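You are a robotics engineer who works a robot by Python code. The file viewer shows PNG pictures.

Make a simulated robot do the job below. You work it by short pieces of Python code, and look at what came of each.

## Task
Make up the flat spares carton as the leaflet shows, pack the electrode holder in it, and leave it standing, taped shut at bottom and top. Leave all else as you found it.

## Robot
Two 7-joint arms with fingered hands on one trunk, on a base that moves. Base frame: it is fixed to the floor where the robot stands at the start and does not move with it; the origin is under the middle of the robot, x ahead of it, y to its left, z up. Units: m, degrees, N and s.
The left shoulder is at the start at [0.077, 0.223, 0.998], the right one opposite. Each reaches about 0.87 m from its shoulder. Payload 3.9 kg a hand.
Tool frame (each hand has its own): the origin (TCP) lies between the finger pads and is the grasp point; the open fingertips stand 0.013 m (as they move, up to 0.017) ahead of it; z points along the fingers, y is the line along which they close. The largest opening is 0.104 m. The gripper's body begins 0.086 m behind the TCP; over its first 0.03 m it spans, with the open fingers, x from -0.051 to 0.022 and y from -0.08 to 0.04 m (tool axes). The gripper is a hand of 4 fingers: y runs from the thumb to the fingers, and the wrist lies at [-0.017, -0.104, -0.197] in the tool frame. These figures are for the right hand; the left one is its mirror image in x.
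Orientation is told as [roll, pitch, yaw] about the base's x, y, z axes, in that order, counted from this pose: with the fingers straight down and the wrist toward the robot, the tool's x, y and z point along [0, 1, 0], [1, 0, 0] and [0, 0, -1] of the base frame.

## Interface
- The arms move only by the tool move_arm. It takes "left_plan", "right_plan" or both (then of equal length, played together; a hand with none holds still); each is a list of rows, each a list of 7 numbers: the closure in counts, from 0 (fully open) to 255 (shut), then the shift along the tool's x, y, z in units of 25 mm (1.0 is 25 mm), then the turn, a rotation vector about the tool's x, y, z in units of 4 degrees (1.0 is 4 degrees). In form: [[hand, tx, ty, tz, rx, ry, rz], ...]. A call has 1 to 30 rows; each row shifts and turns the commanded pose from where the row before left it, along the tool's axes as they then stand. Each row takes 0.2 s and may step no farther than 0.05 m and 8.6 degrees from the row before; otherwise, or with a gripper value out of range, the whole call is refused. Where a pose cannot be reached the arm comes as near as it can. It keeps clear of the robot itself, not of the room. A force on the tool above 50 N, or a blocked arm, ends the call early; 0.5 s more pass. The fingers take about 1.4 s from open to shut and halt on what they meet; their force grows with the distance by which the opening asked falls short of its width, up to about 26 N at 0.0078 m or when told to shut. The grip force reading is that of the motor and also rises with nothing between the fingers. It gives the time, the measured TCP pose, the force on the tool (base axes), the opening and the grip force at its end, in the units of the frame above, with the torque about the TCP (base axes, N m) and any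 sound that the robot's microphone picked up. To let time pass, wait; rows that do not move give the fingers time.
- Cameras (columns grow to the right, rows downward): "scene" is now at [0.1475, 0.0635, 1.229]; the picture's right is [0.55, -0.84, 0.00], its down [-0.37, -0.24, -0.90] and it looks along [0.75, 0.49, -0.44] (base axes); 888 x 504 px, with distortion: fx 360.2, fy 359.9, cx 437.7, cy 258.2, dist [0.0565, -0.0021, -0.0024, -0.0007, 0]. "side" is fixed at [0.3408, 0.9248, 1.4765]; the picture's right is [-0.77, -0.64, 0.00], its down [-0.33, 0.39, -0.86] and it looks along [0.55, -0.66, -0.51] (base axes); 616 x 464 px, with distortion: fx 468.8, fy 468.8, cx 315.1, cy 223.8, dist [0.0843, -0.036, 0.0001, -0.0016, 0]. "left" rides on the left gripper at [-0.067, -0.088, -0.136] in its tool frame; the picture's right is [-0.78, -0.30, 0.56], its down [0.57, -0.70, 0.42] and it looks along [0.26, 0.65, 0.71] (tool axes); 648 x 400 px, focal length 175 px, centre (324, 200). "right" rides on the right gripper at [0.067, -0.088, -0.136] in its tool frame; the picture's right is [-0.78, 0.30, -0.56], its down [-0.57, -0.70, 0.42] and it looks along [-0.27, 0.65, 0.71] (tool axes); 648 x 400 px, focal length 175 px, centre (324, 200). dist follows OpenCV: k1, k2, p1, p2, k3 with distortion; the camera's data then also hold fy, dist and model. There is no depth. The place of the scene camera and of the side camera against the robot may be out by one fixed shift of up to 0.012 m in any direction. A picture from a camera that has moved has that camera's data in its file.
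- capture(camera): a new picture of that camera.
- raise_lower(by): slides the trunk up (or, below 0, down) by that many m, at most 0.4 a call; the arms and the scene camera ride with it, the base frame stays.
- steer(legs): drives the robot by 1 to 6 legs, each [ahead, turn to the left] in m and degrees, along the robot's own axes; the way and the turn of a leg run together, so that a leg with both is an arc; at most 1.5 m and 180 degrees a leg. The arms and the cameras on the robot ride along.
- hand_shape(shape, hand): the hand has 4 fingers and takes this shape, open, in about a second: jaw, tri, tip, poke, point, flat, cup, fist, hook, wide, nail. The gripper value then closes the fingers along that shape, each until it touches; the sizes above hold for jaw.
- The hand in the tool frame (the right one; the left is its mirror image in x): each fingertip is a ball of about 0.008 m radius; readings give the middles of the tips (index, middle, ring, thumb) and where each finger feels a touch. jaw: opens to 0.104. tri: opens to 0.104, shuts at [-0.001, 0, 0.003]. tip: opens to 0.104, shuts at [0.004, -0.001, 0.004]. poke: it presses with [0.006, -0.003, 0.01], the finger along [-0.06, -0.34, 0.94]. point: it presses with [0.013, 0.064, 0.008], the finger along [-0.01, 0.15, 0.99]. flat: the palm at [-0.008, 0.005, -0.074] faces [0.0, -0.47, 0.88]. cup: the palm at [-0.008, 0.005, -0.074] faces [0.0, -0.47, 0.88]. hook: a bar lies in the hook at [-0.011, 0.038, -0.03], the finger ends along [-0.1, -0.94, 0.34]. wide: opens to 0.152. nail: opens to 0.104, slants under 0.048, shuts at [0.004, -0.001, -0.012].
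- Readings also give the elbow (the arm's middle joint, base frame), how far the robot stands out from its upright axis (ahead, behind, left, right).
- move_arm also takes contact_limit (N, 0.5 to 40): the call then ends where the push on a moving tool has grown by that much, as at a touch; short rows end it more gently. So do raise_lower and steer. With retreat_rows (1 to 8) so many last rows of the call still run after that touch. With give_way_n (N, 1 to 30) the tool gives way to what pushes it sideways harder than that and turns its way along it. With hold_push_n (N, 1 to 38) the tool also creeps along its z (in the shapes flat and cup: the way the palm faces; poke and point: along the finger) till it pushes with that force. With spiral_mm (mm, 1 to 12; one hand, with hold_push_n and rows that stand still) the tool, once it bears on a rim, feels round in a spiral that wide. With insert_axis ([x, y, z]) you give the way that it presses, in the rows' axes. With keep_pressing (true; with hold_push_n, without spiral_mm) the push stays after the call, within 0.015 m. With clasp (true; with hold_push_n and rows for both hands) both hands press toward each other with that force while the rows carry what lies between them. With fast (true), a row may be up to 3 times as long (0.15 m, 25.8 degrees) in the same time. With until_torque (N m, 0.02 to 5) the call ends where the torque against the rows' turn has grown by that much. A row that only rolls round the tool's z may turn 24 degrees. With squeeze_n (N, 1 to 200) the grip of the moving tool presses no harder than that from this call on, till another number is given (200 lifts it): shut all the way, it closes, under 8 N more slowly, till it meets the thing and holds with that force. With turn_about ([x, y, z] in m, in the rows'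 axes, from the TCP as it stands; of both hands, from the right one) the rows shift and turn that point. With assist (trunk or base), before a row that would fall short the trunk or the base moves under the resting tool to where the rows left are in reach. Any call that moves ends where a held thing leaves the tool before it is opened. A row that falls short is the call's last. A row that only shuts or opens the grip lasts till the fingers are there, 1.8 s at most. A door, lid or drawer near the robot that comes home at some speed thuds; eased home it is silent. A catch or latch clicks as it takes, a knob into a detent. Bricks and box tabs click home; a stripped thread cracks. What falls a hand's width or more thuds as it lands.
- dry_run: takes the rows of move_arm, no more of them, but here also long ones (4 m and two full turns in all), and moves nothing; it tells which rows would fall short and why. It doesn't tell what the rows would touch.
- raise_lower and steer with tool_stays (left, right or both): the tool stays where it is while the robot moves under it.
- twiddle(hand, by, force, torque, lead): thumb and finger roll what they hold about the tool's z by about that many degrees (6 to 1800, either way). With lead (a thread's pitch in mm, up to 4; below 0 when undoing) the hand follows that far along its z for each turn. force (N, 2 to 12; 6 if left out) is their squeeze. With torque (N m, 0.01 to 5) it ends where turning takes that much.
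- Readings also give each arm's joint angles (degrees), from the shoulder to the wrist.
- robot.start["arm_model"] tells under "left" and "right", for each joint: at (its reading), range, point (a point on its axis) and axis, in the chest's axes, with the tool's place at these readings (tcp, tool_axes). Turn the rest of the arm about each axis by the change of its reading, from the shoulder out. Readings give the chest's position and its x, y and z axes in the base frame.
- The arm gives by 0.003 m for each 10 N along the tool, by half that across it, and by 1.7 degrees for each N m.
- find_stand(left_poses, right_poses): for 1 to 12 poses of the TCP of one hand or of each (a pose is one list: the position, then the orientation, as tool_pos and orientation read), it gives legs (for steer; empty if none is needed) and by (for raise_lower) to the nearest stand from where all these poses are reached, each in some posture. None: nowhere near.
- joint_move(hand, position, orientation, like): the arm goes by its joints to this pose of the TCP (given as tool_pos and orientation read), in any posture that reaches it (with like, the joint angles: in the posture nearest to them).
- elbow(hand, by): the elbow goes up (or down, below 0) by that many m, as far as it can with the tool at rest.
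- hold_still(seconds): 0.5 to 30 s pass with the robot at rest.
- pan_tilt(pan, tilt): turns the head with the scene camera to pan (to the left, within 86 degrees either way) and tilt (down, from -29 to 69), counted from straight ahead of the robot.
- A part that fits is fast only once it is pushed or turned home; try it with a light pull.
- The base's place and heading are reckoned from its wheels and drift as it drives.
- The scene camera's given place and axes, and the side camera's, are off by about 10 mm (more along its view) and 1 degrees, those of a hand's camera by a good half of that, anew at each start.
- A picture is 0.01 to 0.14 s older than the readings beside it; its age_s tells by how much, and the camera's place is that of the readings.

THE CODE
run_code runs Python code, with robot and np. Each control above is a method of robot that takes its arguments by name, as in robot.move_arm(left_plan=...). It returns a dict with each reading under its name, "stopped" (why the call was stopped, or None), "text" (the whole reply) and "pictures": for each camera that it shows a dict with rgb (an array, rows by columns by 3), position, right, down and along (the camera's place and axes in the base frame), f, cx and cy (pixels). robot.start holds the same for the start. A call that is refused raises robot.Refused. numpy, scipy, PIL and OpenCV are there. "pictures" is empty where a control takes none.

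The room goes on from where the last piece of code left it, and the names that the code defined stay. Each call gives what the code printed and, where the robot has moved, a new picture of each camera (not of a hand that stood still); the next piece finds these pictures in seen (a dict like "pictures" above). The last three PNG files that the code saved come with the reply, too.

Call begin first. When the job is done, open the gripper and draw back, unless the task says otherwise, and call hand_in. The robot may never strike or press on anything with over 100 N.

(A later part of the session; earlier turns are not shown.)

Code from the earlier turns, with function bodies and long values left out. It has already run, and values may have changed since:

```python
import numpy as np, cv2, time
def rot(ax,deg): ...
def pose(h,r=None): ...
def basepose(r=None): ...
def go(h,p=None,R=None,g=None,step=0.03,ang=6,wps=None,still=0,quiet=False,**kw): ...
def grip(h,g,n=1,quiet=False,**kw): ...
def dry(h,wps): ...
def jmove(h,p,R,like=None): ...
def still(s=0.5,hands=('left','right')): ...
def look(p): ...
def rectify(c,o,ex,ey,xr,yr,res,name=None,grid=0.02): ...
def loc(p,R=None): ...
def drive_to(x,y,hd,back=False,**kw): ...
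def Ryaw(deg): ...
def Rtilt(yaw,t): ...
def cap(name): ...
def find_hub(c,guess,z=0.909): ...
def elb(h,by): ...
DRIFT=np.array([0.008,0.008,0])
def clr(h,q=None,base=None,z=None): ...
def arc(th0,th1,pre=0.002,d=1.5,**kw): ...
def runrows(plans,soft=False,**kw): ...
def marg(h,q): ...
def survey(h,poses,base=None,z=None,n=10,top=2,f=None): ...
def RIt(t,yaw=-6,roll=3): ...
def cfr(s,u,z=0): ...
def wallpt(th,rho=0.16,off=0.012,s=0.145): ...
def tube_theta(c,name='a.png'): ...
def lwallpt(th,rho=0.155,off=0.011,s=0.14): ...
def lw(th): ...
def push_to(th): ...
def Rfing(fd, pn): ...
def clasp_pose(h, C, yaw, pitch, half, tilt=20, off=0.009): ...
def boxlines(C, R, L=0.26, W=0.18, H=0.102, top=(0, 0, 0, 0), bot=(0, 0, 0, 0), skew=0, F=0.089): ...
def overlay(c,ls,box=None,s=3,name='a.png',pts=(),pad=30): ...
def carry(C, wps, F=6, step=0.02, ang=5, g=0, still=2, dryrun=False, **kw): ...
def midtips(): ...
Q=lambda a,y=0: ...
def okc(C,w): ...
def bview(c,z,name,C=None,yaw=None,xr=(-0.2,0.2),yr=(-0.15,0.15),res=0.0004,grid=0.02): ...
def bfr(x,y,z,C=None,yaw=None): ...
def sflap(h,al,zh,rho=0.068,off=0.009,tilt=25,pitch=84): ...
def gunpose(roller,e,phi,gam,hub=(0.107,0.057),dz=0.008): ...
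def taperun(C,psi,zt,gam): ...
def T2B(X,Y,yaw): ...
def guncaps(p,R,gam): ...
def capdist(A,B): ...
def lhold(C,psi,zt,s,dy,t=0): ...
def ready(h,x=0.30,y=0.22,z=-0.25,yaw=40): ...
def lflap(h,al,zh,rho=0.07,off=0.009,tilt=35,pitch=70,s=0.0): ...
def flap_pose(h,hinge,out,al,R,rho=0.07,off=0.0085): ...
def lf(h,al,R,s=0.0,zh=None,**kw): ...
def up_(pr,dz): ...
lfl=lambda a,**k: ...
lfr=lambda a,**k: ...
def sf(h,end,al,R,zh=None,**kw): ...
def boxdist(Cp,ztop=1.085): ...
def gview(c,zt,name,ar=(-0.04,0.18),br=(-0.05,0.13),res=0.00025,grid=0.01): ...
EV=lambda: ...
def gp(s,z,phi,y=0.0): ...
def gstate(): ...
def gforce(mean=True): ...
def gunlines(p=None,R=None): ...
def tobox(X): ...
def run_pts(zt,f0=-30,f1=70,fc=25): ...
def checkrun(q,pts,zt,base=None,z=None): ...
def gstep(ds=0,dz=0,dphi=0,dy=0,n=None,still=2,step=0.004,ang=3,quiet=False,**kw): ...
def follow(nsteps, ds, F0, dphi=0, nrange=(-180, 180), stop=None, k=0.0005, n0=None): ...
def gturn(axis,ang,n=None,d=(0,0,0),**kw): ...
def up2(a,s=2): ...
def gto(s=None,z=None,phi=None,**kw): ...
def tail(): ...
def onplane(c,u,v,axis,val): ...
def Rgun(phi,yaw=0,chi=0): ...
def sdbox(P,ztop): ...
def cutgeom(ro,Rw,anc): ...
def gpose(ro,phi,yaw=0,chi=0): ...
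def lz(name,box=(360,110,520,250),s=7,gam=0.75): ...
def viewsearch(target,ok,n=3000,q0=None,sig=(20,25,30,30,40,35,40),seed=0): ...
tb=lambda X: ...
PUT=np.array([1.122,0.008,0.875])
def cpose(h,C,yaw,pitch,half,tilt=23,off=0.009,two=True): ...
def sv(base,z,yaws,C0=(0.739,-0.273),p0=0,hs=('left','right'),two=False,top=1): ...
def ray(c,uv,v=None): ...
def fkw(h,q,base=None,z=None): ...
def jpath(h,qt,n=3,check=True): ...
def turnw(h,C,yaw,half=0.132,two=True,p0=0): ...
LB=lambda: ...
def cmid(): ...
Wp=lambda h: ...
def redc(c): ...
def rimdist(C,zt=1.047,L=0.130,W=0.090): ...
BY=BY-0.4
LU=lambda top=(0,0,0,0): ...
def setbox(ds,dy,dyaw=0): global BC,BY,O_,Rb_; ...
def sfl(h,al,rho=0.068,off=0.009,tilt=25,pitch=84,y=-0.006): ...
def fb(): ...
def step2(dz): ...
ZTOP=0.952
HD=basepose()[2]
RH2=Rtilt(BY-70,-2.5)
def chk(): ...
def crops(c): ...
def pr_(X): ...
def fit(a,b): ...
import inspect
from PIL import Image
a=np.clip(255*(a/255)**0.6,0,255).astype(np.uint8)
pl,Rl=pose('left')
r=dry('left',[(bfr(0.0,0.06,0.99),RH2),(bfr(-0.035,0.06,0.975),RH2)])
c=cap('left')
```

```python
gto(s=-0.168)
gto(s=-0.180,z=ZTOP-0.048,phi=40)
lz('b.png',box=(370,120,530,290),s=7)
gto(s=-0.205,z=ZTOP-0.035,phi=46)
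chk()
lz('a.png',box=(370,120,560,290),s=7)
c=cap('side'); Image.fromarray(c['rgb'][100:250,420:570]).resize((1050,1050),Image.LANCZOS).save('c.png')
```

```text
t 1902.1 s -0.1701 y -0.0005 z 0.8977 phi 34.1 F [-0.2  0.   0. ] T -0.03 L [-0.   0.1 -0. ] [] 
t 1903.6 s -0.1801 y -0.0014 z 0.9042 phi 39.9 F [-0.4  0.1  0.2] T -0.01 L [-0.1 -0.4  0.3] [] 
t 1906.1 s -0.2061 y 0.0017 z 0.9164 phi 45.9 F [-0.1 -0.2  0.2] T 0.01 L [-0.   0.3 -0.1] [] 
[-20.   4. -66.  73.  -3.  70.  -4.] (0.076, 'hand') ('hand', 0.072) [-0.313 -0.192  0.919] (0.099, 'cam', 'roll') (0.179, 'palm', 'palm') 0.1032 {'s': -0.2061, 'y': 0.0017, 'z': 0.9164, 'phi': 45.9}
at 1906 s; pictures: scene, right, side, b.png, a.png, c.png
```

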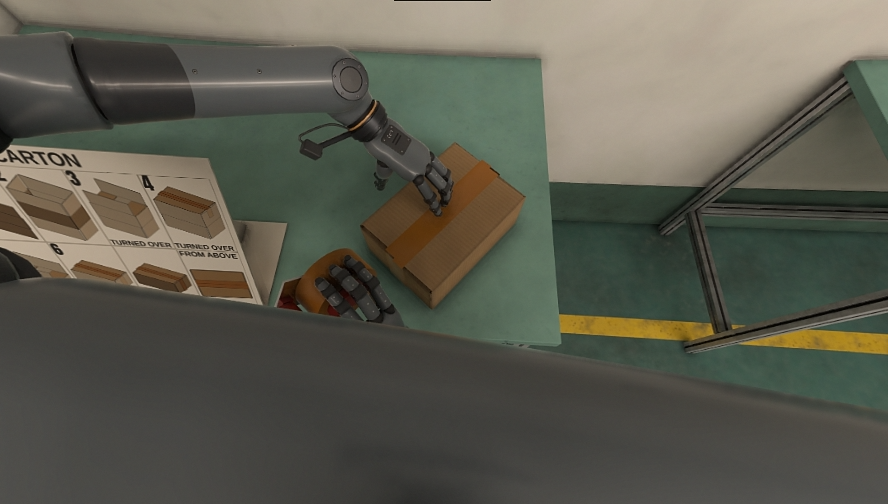

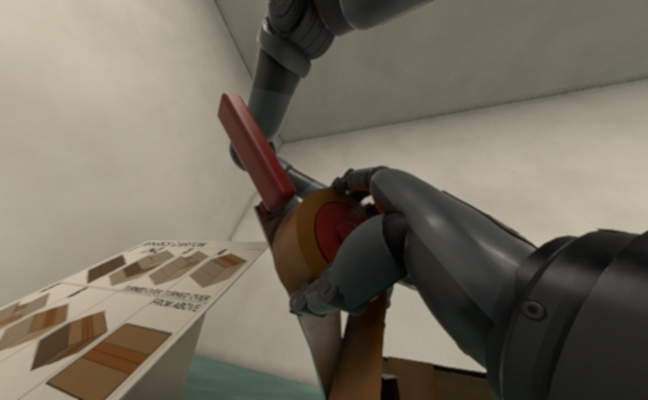

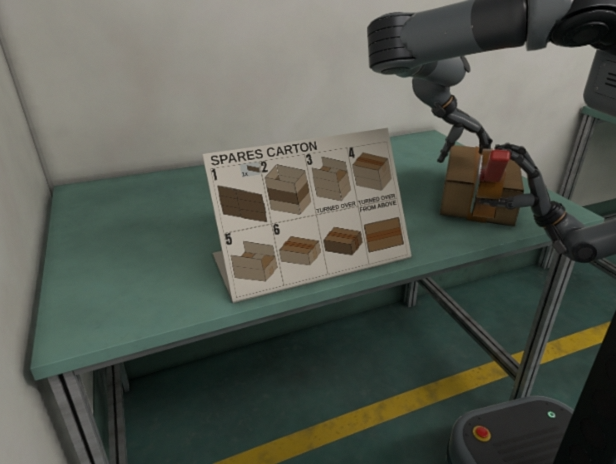

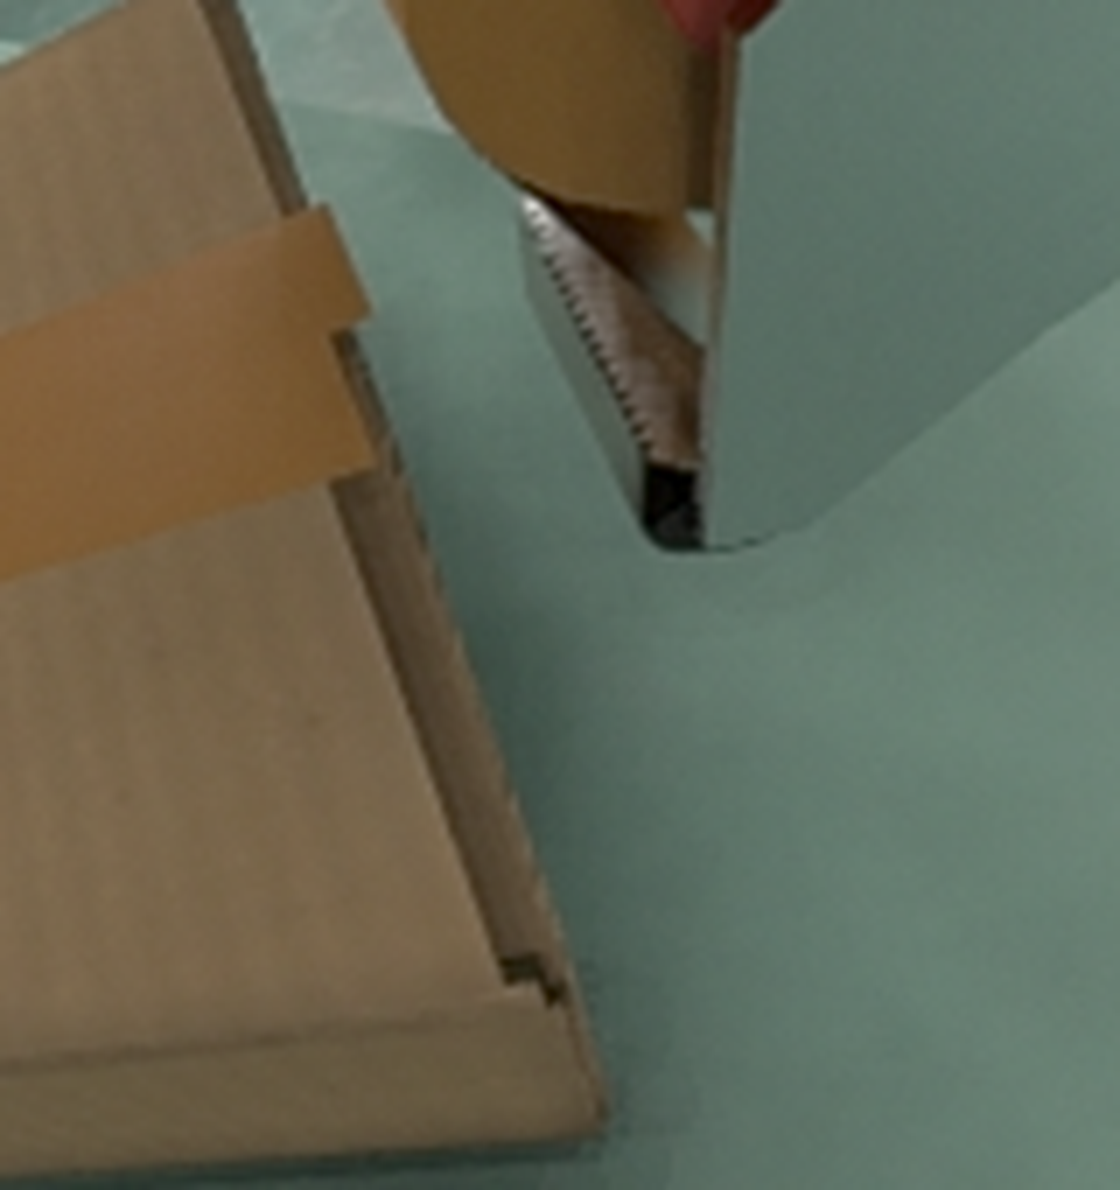

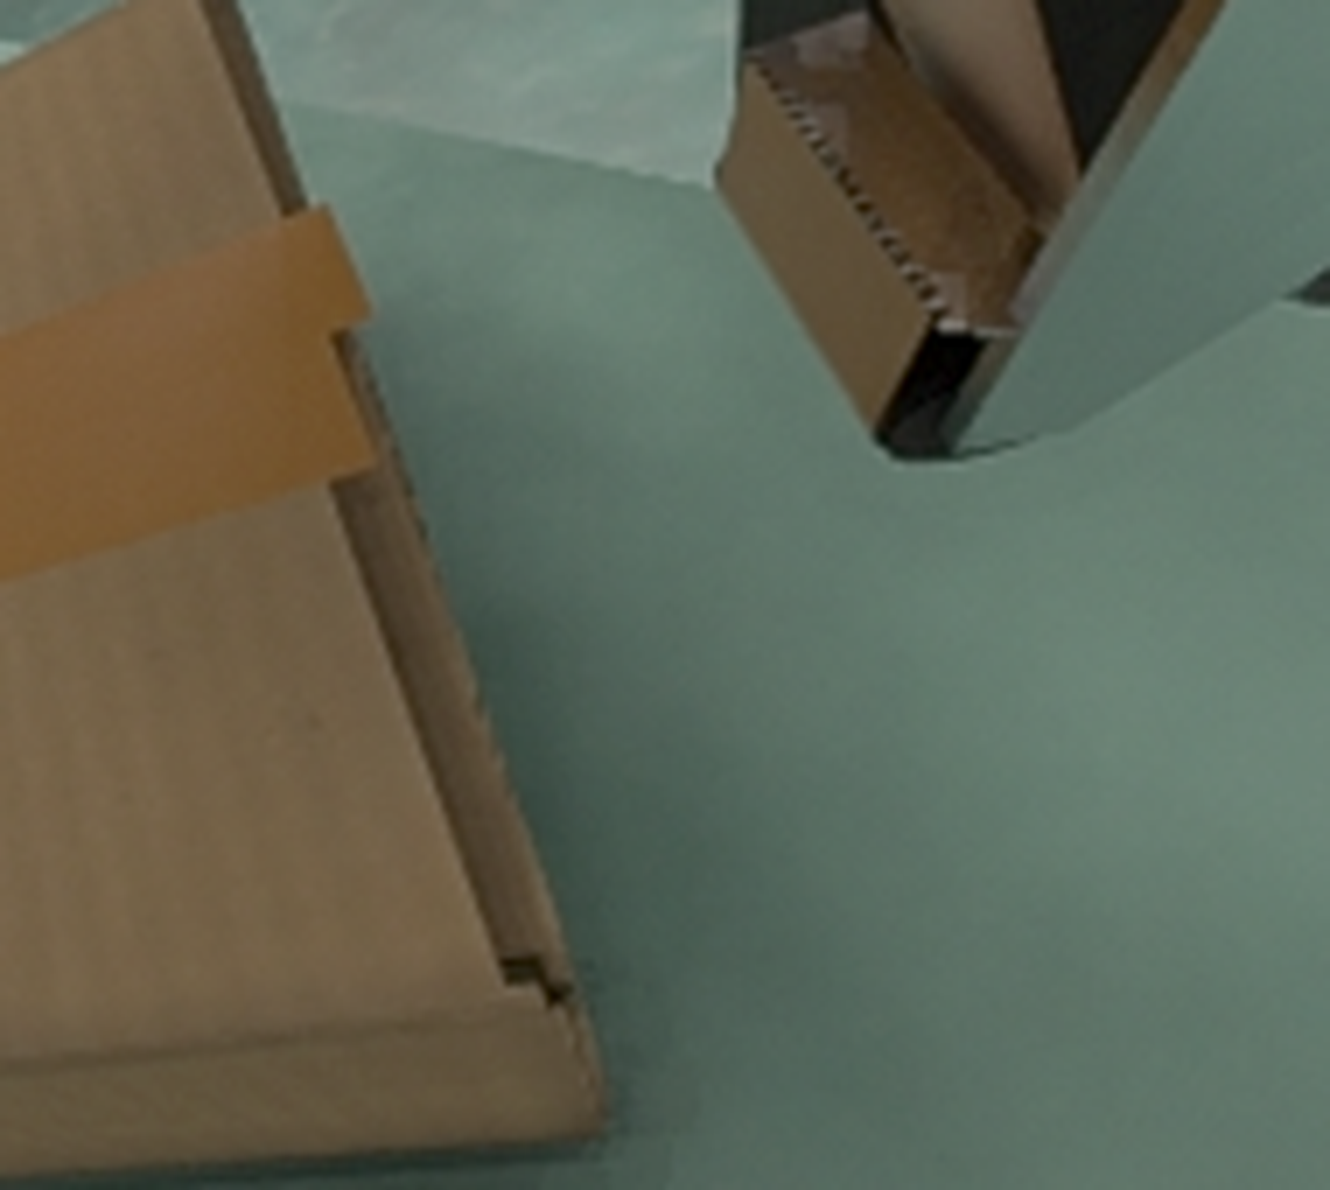

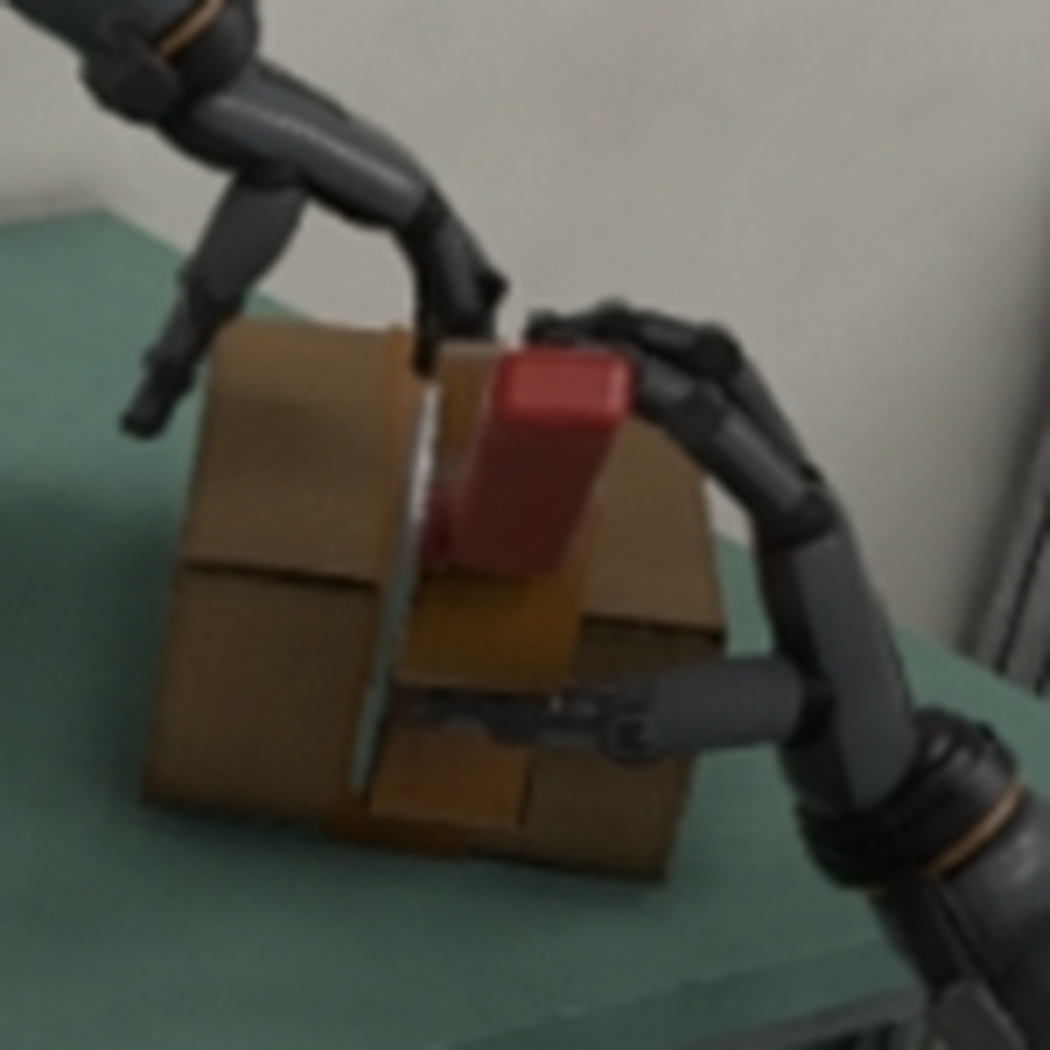

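```python
go('left',bfr(-0.02,0.10,1.03),RH2,step=0.015)
go('left',bfr(0.0,0.20,1.04),RH2,step=0.02)
gto(s=-0.19,z=ZTOP+0.02,phi=42,step=0.012); chk()
gto(s=-0.13,z=ZTOP+0.08,phi=35,step=0.012); chk()
gto(s=0.0,z=ZTOP+0.09,phi=18,step=0.015); chk()
c=cap('side'); Image.fromarray(c['rgb'][100:250,420:570]).resize((1050,1050),Image.LANCZOS).save('c.png')
```

```text
L p[ 0.8115 -0.2294  1.0307] z[-0.03 -0.03 -1.  ] y[-0.75 -0.66  0.05] F[-0.2 -0.4  0.2] T[-0.02 -0.01 -0.03] gap 0.1012 gf 0.1 q[ 54  65 -67 104 115 -58 -68]
  t 1907.6 stopped: None ['right_touch: [[0.0109, 0.0577, -0.0179], [-0.0099, 0.0602, -0.0019], [-0.0327, 0.0587, -0.0187], [0.001, -0.0423, -0.0258]]', "left joints allow a turn about the tool's z of: [140.0, -40.0]"]
L p[ 0.9141 -0.2063  1.0386] z[-0.03 -0.03 -1.  ] y[-0.75 -0.66  0.04] F[-0.1  0.3  0.6] T[ 0.   -0.01  0.01] gap 0.1012 gf 0.0 q[ 57  61 -63  82 121 -71 -83]
  t 1909.3 stopped: None ['right_touch: [[0.0112, 0.0571, -0.018], [-0.0107, 0.0599, -0.0009], [-0.0334, 0.0577, -0.0188], [0.0007, -0.0421, -0.0255]]', "left joints allow a turn about the tool's z of: [110.0, -50.0]"]
t 1911.2 s -0.1907 y -0.0005 z 0.9721 phi 42.3 F [0.2 0.4 0.3] T -0.01 L [-0.3  0.2  0.4] [] 
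[-24.   8. -64.  89.  -4.  60.   0.] (0.075, 'hand') ('wrist', 0.103) [-0.297 -0.19   0.977] (0.092, 'upper', 'handle') (0.241, 'upper', 'palm') 0.1033 {'s': -0.1907, 'y': -0.0005, 'z': 0.9721, 'phi': 42.3}
t 1913.7 s -0.1286 y -0.0013 z 1.0316 phi 34.9 F [0.3 0.1 0.4] T 0.03 L [ 0.3 -0.4 -0.1] [] 
[-24.  11. -59. 106.  -1.  46.  10.] (0.084, 'hand') ('wrist', 0.142) [-0.235 -0.184  1.045] (0.055, 'upper', 'handle') (0.234, 'palm', 'palm') 0.1032 {'s': -0.1286, 'y': -0.0013, 'z': 1.0316, 'phi': 34.9}
t 1916.4 s 0.0014 y 0.0012 z 1.0416 phi 17.8 F [0.1 0.1 0.2] T 0.03 L [0.1 0.2 0.2] [] 
[-15.  11. -43. 109.  14.  33.  28.] (0.095, 'hand') ('wrist', 0.159) [-0.101 -0.171  1.071] (0.067, 'palm', 'roll') (0.195, 'palm', 'palm') 0.1032 {'s': 0.0014, 'y': 0.0012, 'z': 1.0416, 'phi': 17.8}
at 1916 s; pictures: scene, right, left, side, c.png
```

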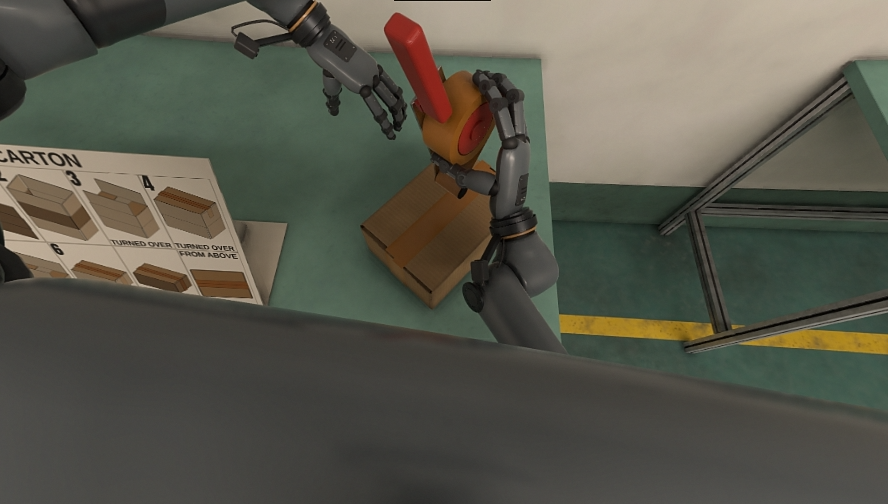

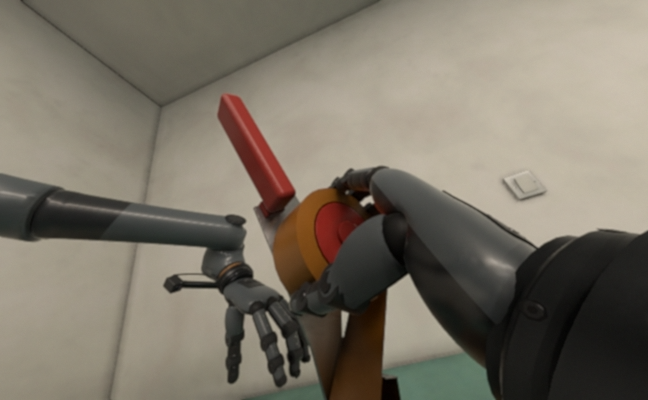

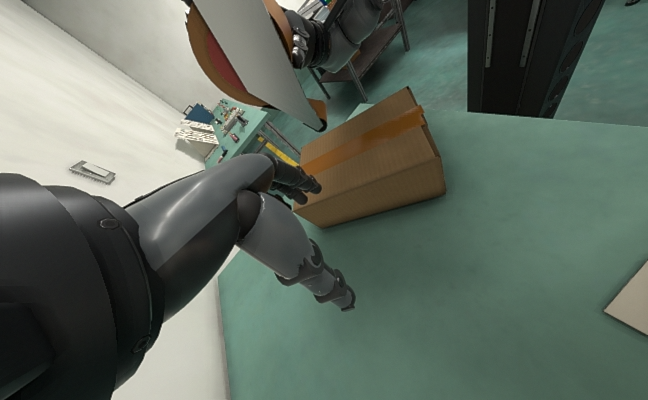

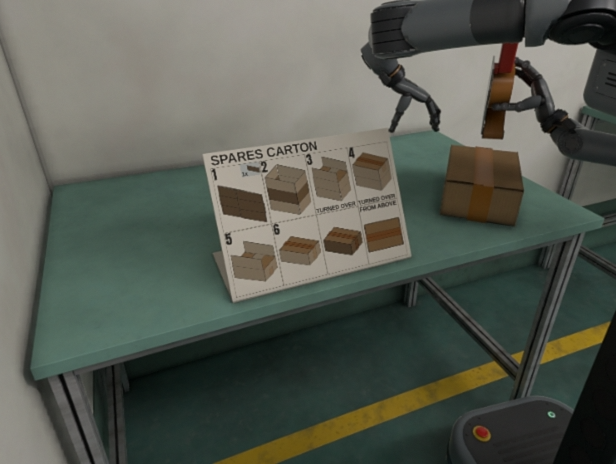

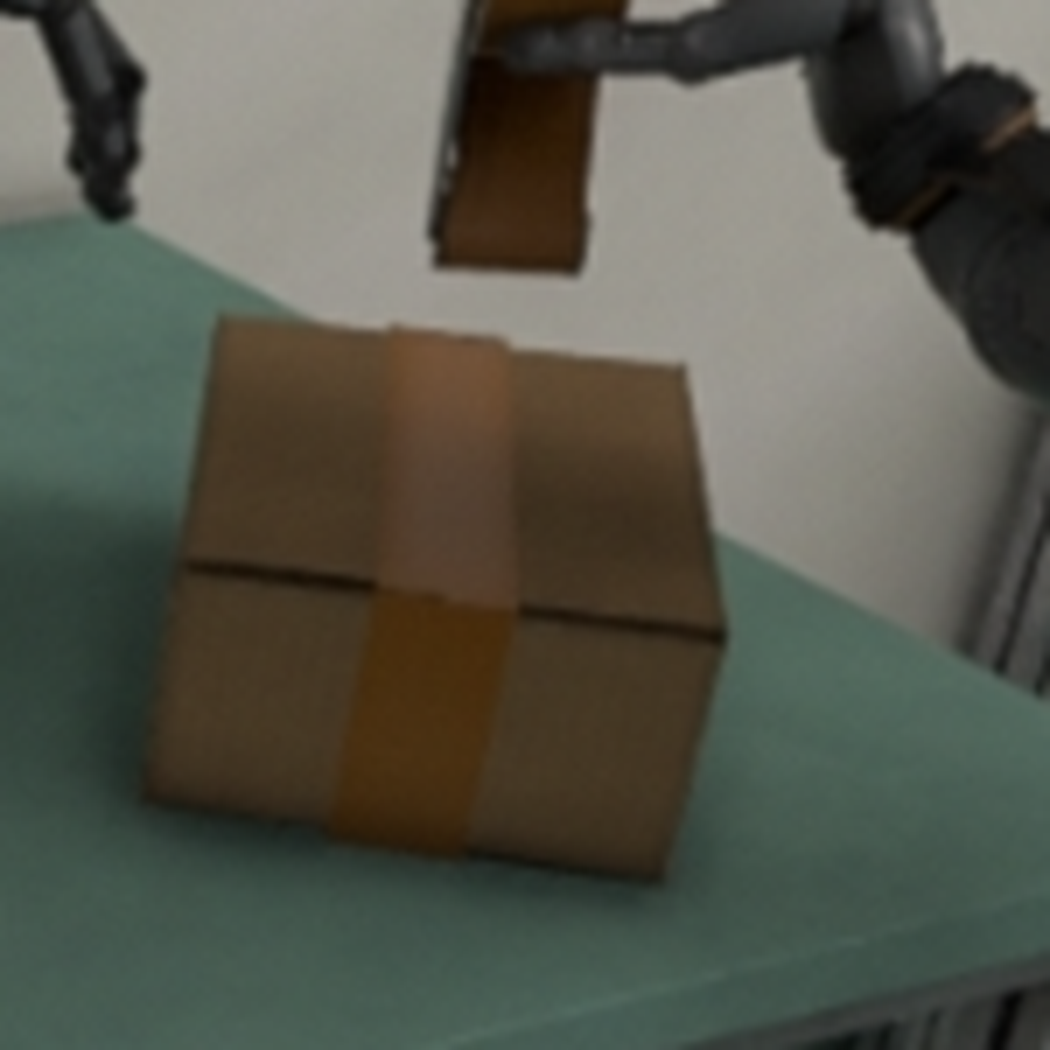

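```python
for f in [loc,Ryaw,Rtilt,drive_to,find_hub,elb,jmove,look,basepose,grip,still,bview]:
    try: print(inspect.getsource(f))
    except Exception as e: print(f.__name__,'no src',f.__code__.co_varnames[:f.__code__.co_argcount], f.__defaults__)
print(HD,basepose(),loc([0.52,0.40,-0.15]),loc([0.611,-0.088,-0.22]),PUT,DRIFT)
```

```text
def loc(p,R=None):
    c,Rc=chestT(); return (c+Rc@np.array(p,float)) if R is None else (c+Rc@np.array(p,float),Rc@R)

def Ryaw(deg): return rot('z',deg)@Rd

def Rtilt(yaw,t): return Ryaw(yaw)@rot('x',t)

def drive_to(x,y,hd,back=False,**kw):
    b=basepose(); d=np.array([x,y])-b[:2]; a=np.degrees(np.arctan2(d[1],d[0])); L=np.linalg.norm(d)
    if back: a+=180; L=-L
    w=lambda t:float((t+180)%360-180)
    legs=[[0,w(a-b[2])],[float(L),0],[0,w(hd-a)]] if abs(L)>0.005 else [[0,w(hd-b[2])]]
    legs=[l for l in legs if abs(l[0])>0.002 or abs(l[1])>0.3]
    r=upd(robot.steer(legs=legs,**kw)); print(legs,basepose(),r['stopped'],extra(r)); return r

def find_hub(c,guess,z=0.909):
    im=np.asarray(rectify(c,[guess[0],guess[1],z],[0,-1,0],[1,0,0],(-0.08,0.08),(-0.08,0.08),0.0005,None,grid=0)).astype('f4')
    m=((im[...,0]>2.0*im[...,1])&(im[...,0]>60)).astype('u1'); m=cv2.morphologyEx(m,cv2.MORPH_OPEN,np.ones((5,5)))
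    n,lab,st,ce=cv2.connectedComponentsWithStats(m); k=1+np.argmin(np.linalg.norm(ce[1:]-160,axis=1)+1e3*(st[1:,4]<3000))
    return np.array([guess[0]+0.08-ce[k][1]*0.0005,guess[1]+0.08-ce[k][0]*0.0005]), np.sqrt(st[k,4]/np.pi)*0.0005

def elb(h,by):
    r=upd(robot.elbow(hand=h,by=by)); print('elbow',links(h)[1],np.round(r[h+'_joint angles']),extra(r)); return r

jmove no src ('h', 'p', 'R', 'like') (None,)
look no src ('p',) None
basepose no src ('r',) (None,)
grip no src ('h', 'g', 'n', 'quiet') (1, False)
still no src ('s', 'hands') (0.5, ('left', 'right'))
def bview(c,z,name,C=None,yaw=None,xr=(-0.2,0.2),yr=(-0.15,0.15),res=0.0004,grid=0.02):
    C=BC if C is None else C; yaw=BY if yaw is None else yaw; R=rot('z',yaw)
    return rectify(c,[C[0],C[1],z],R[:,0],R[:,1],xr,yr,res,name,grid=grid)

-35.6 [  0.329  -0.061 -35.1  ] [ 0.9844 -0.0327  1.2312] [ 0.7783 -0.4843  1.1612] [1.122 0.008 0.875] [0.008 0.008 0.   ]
at 1916 s; pictures: none, as the robot has not moved
```

```python
PK=(loc([0.52,0.40,-0.15]),Rtilt(HD-25,-25))
w=[(bfr(-0.01,0.22,1.14),Rtilt(BY-45,-10)),PK]
r=dry('left',w); print(r if isinstance(r,str) else r['text'])
if 'every row is in reach' in (r if isinstance(r,str) else r['text']):
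    go('left',*w[0],step=0.02,ang=4); go('left',*w[1],step=0.02,ang=4)
    print(clr('left')); chk()
```

```text
every row is in reach
left fingertips at the last pose, as now bent (base frame): [[1.003, -0.087, 1.253], [1.024, -0.076, 1.253], [1.044, -0.063, 1.256], [0.96, 0.014, 1.205]]
L p[ 0.9292 -0.1897  1.1396] z[-0.07 -0.16 -0.99] y[-0.39 -0.91  0.17] F[ 0.4 -0.6 -0.5] T[-0.02  0.01 -0.03] gap 0.1012 gf 0.1 q[ 54  78 -56  97 130 -58 -62]
  t 1918.3 stopped: None ['right_touch: [[0.0111, 0.0576, -0.0172], [-0.0109, 0.0599, -0.0025], [-0.0331, 0.0584, -0.0192], [0.0005, -0.0438, -0.0264]]', "left joints allow a turn about the tool's z of: [140.0, -40.0]"]
L p[ 0.986  -0.0326  1.2317] z[ 0.21 -0.37 -0.91] y[ 0.44 -0.79  0.42] F[-1.   1.2  0.4] T[ 0.   -0.02  0.01] gap 0.1012 gf 0.1 q[ 53 123 -66 119 165 -18 -62]
  t 1921.6 stopped: None ['right_touch: [[0.0109, 0.0568, -0.0176], [-0.0113, 0.06, -0.0024], [-0.0329, 0.0584, -0.0197], [-0.0005, -0.042, -0.0254]]', "left joints allow a turn about the tool's z of: [170.0, -30.0]"]
('palm', 0.164, 0.389, 'palm', 0.431)
[-15.  11. -43. 109.  14.  33.  28.] (0.095, 'hand') ('wrist', 0.158) [-0.101 -0.172  1.07 ] (0.256, 'upper', 'handle') (0.324, 'upper', 'cam') 0.1032 {'s': 0.001, 'y': 0.0011, 'z': 1.0419, 'phi': 17.9}
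at 1922 s; pictures: scene, left, side
```

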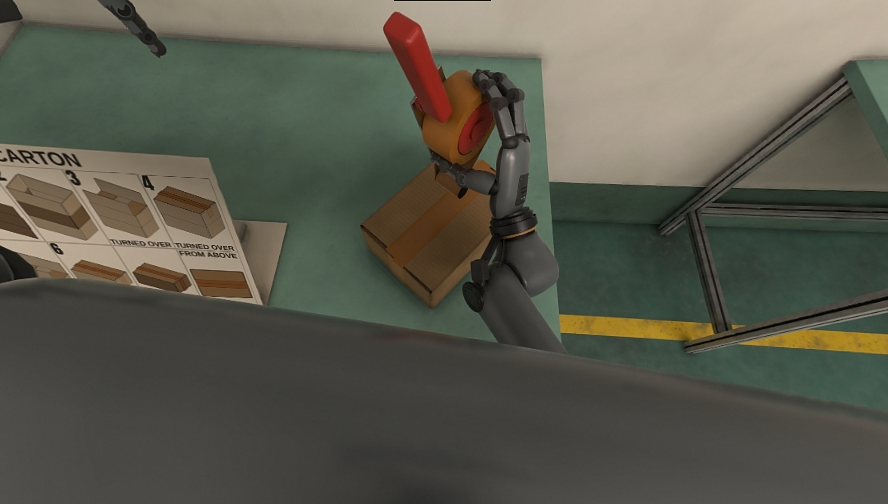

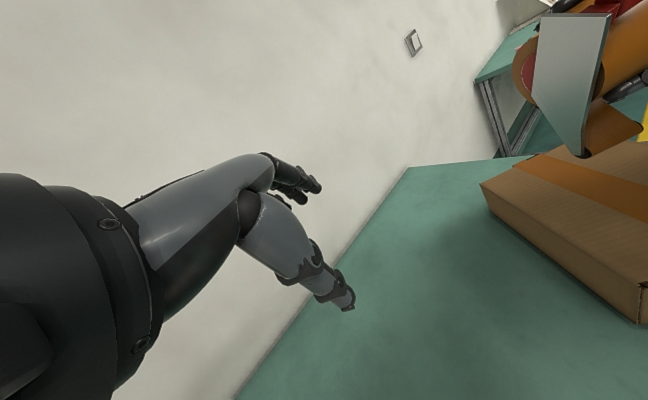

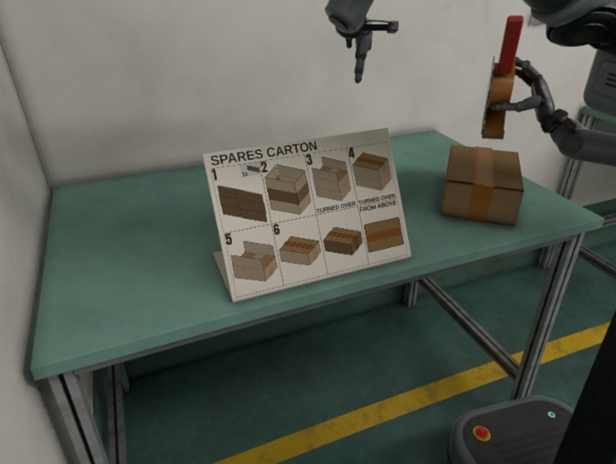

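```python
CP=(loc([0.611,-0.088,-0.22]),Ryaw(HD+14))
w=[gp(0.10,ZTOP+0.10,5,-0.02),CP]
r=dry('right',w); t=r if isinstance(r,str) else r['text']; print(t)
print(pose('right')[0],w[0][0],w[1][0])
# lowest gun point along the way
from scipy.spatial.transform import Rotation as Ro, Slerp
sl=Slerp([0,1],Ro.from_matrix([w[0][1],w[1][1]]))
for a in np.linspace(0,1,6):
    p=w[0][0]*(1-a)+w[1][0]*a; R=sl(a).as_matrix(); G=guncaps(p,R,55)
    print(round(a,1),boxdist(G,ZTOP),min(min(x[2],y[2])-r_ for x,y,r_ in G.values()).round(3))
```

```text
every row is in reach
right fingertips at the last pose, as now bent (base frame): [[0.841, -0.496, 1.162], [0.834, -0.519, 1.161], [0.821, -0.54, 1.161], [0.729, -0.466, 1.158]]
[ 0.7333 -0.2909  1.1606] [ 0.7606 -0.4149  1.1654] [ 0.7783 -0.4843  1.1603]
0.0 (0.067, 'nose') 1.019
0.2 (0.067, 'nose') 1.019
0.4 (0.079, 'nose') 1.031
0.6 (0.104, 'nose') 1.054
0.8 (0.142, 'nose') 1.086
1.0 (0.15, 'roll') 1.086
at 1922 s; pictures: scene, side
```

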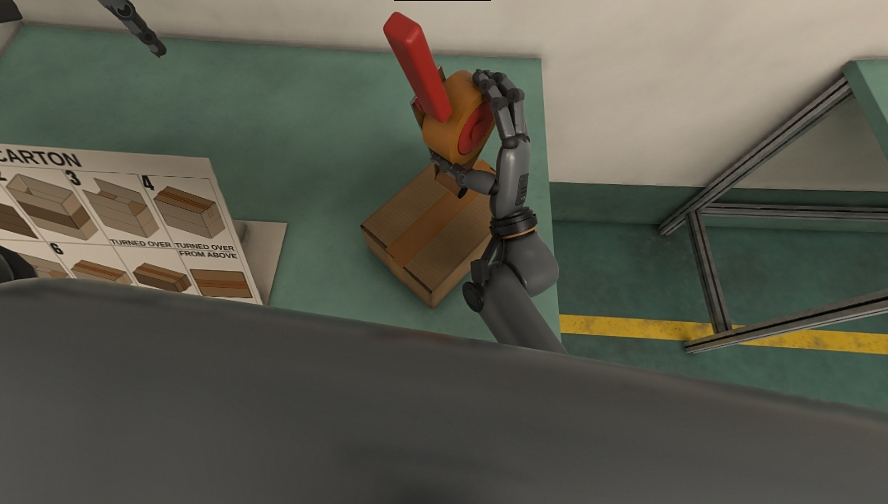

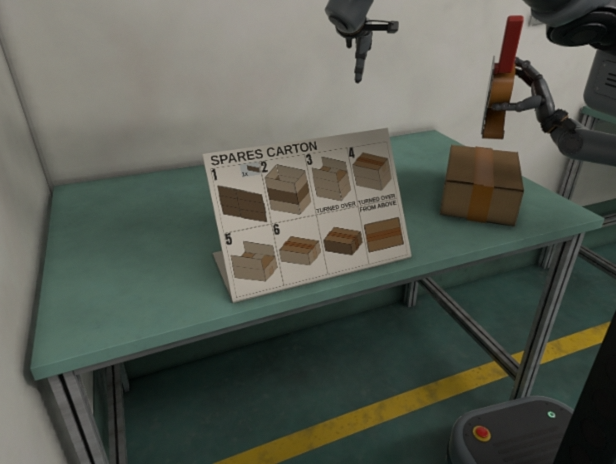

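```python
go('right',*w[0],g=255,step=0.015,ang=3)
go('right',*w[1],g=255,step=0.015,ang=3,still=2)
print(clr('right'))
c=cap('right'); Image.fromarray(c['rgb']).resize((1296,800),Image.LANCZOS).save('a.png')
p2=CP[0]+rot('z',BY)@np.array([0.17,0,0])
r=dry('right',[(p2,CP[1])]); print(r if isinstance(r,str) else r['text'])
```

```text
R p[ 0.7587 -0.4148  1.1657] z[0.94 0.33 0.05] y[ 0.22 -0.74  0.64] F[-0.3 -0.1 -3.9] T[0.02 0.   0.  ] gap 0.1032 gf 25.6 q[ -8  13 -30 108  24  21  40]
  t 1924.0 stopped: None ['right_touch: [[0.0106, 0.0572, -0.0175], [-0.0099, 0.0596, -0.0019], [-0.033, 0.0573, -0.0189], [-0.0007, -0.042, -0.0263]]', "right joints allow a turn about the tool's z of: [30.0, -270.0]"]
R p[ 0.7786 -0.4857  1.1587] z[ 0. -0. -1.] y[ 0.93 -0.37  0.  ] F[-0.2  0.1 -4.1] T[0.   0.   0.01] gap 0.1029 gf 25.6 q[ 37  31 -32 110  28 -88  37]
  t 1931.8 stopped: None ['left_mean force: [0.09, -0.38, -0.17]', 'right_mean force: [0.19, -0.18, -4.47]', 'right_touch: [[0.0106, 0.0573, -0.0156], [-0.0104, 0.0606, -0.0013], [-0.0336, 0.058, -0.0176], [0.0005, -0.0422, -0.026]]', "right joints allow a turn about the tool's z of: [50.0, -200.0]"]
('cam', 0.443, 0.33, 'upper', 0.312)
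every row is in reach
right fingertips at the last pose, as now bent (base frame): [[0.906, -0.652, 1.164], [0.899, -0.675, 1.163], [0.887, -0.696, 1.163], [0.794, -0.622, 1.16]]
at 1932 s; pictures: scene, right, side, a.png
```

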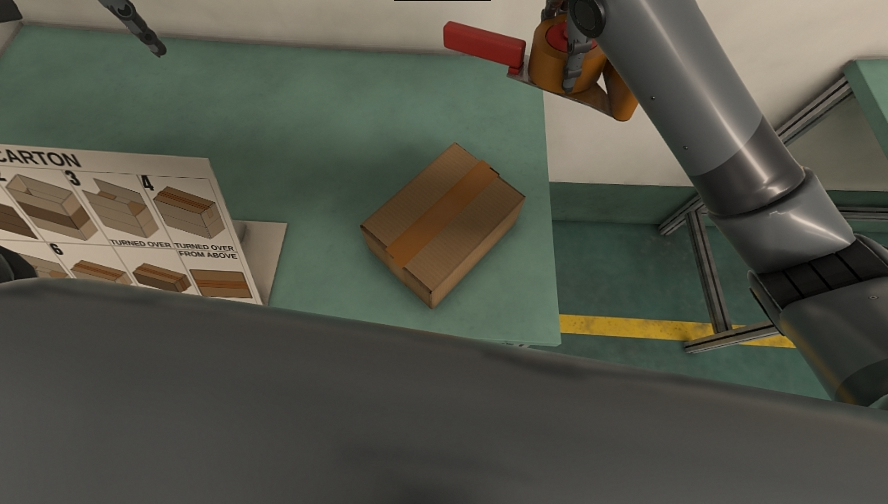

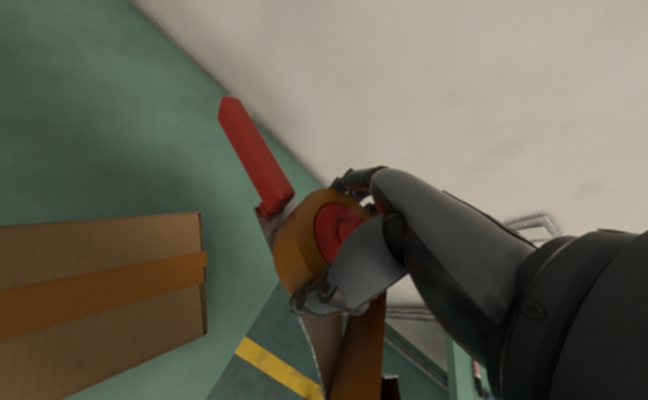

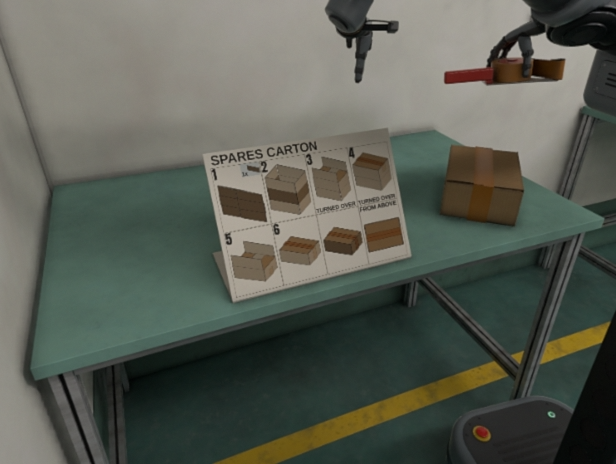

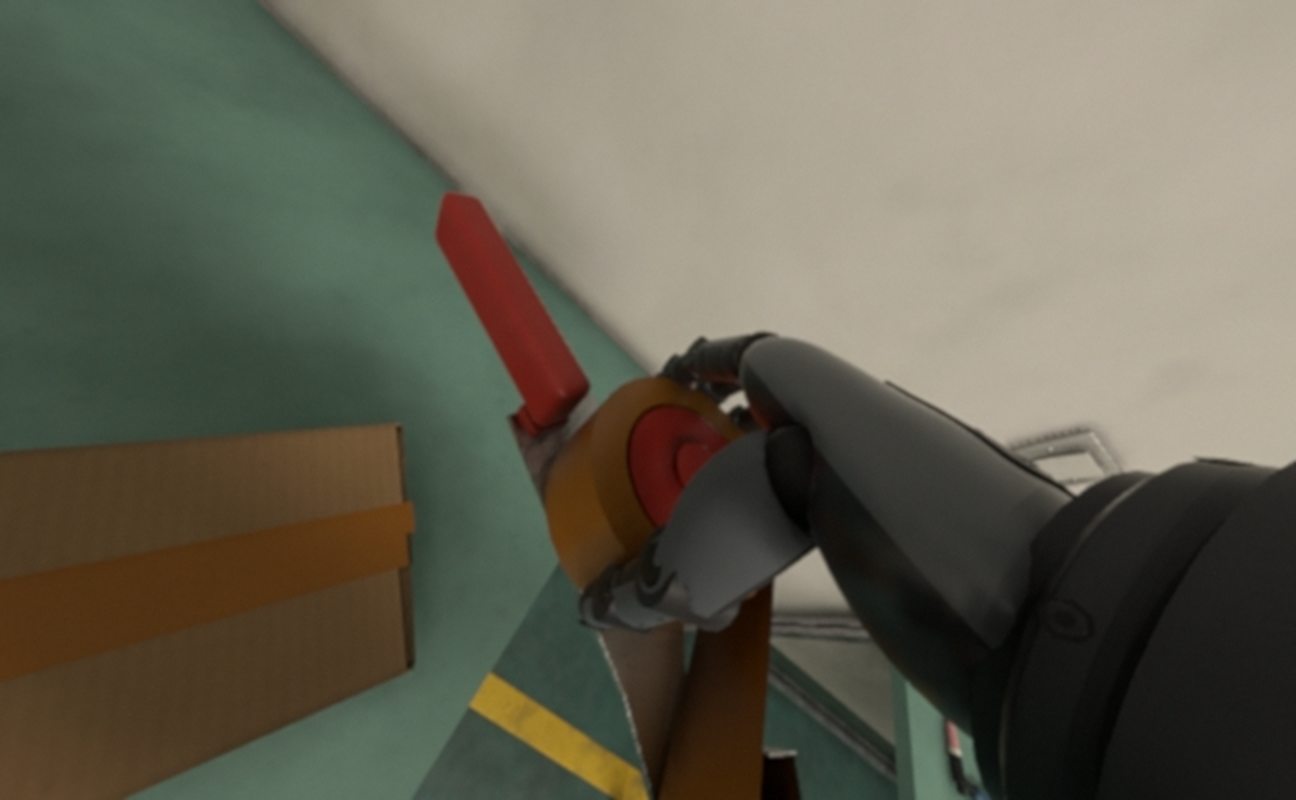

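```python
go('right',p2+[0,0,-0.04],CP[1],g=255,step=0.015,still=2)
print(clr('right'))
c=cap('right'); Image.fromarray(c['rgb']).resize((1296,800),Image.LANCZOS).save('a.png')
Rb=rot('z',BY)
im=rectify(c,bfr(0.127,0,0.90),Rb[:,1],[0,0,1],(-0.12,0.12),(-0.07,0.08),0.0002,'b.png',grid=0.02)
```

```text
R p[ 0.8418 -0.6412  1.1216] z[ 0.01  0.   -1.  ] y[ 0.93 -0.37  0.  ] F[ 0.  -0.4 -4.3] T[0.03 0.02 0.  ] gap 0.1028 gf 26.5 q[ 50  30 -30  71  39 -68  17]
  t 1936.0 stopped: None ['left_mean force: [-0.18, 0.05, -0.07]', 'right_mean force: [0.02, 0.15, -4.19]', 'right_touch: [[0.0109, 0.0572, -0.0157], [-0.0111, 0.0607, -0.0009], [-0.0329, 0.0588, -0.0183], [-0.0001, -0.0425, -0.0251]]', "right joints allow a turn about the tool's z of: [90.0, -50.0]"]
('cam', 0.566, 0.202, 'palm', 0.323)
at 1936 s; pictures: scene, right, side, a.png, b.png
```

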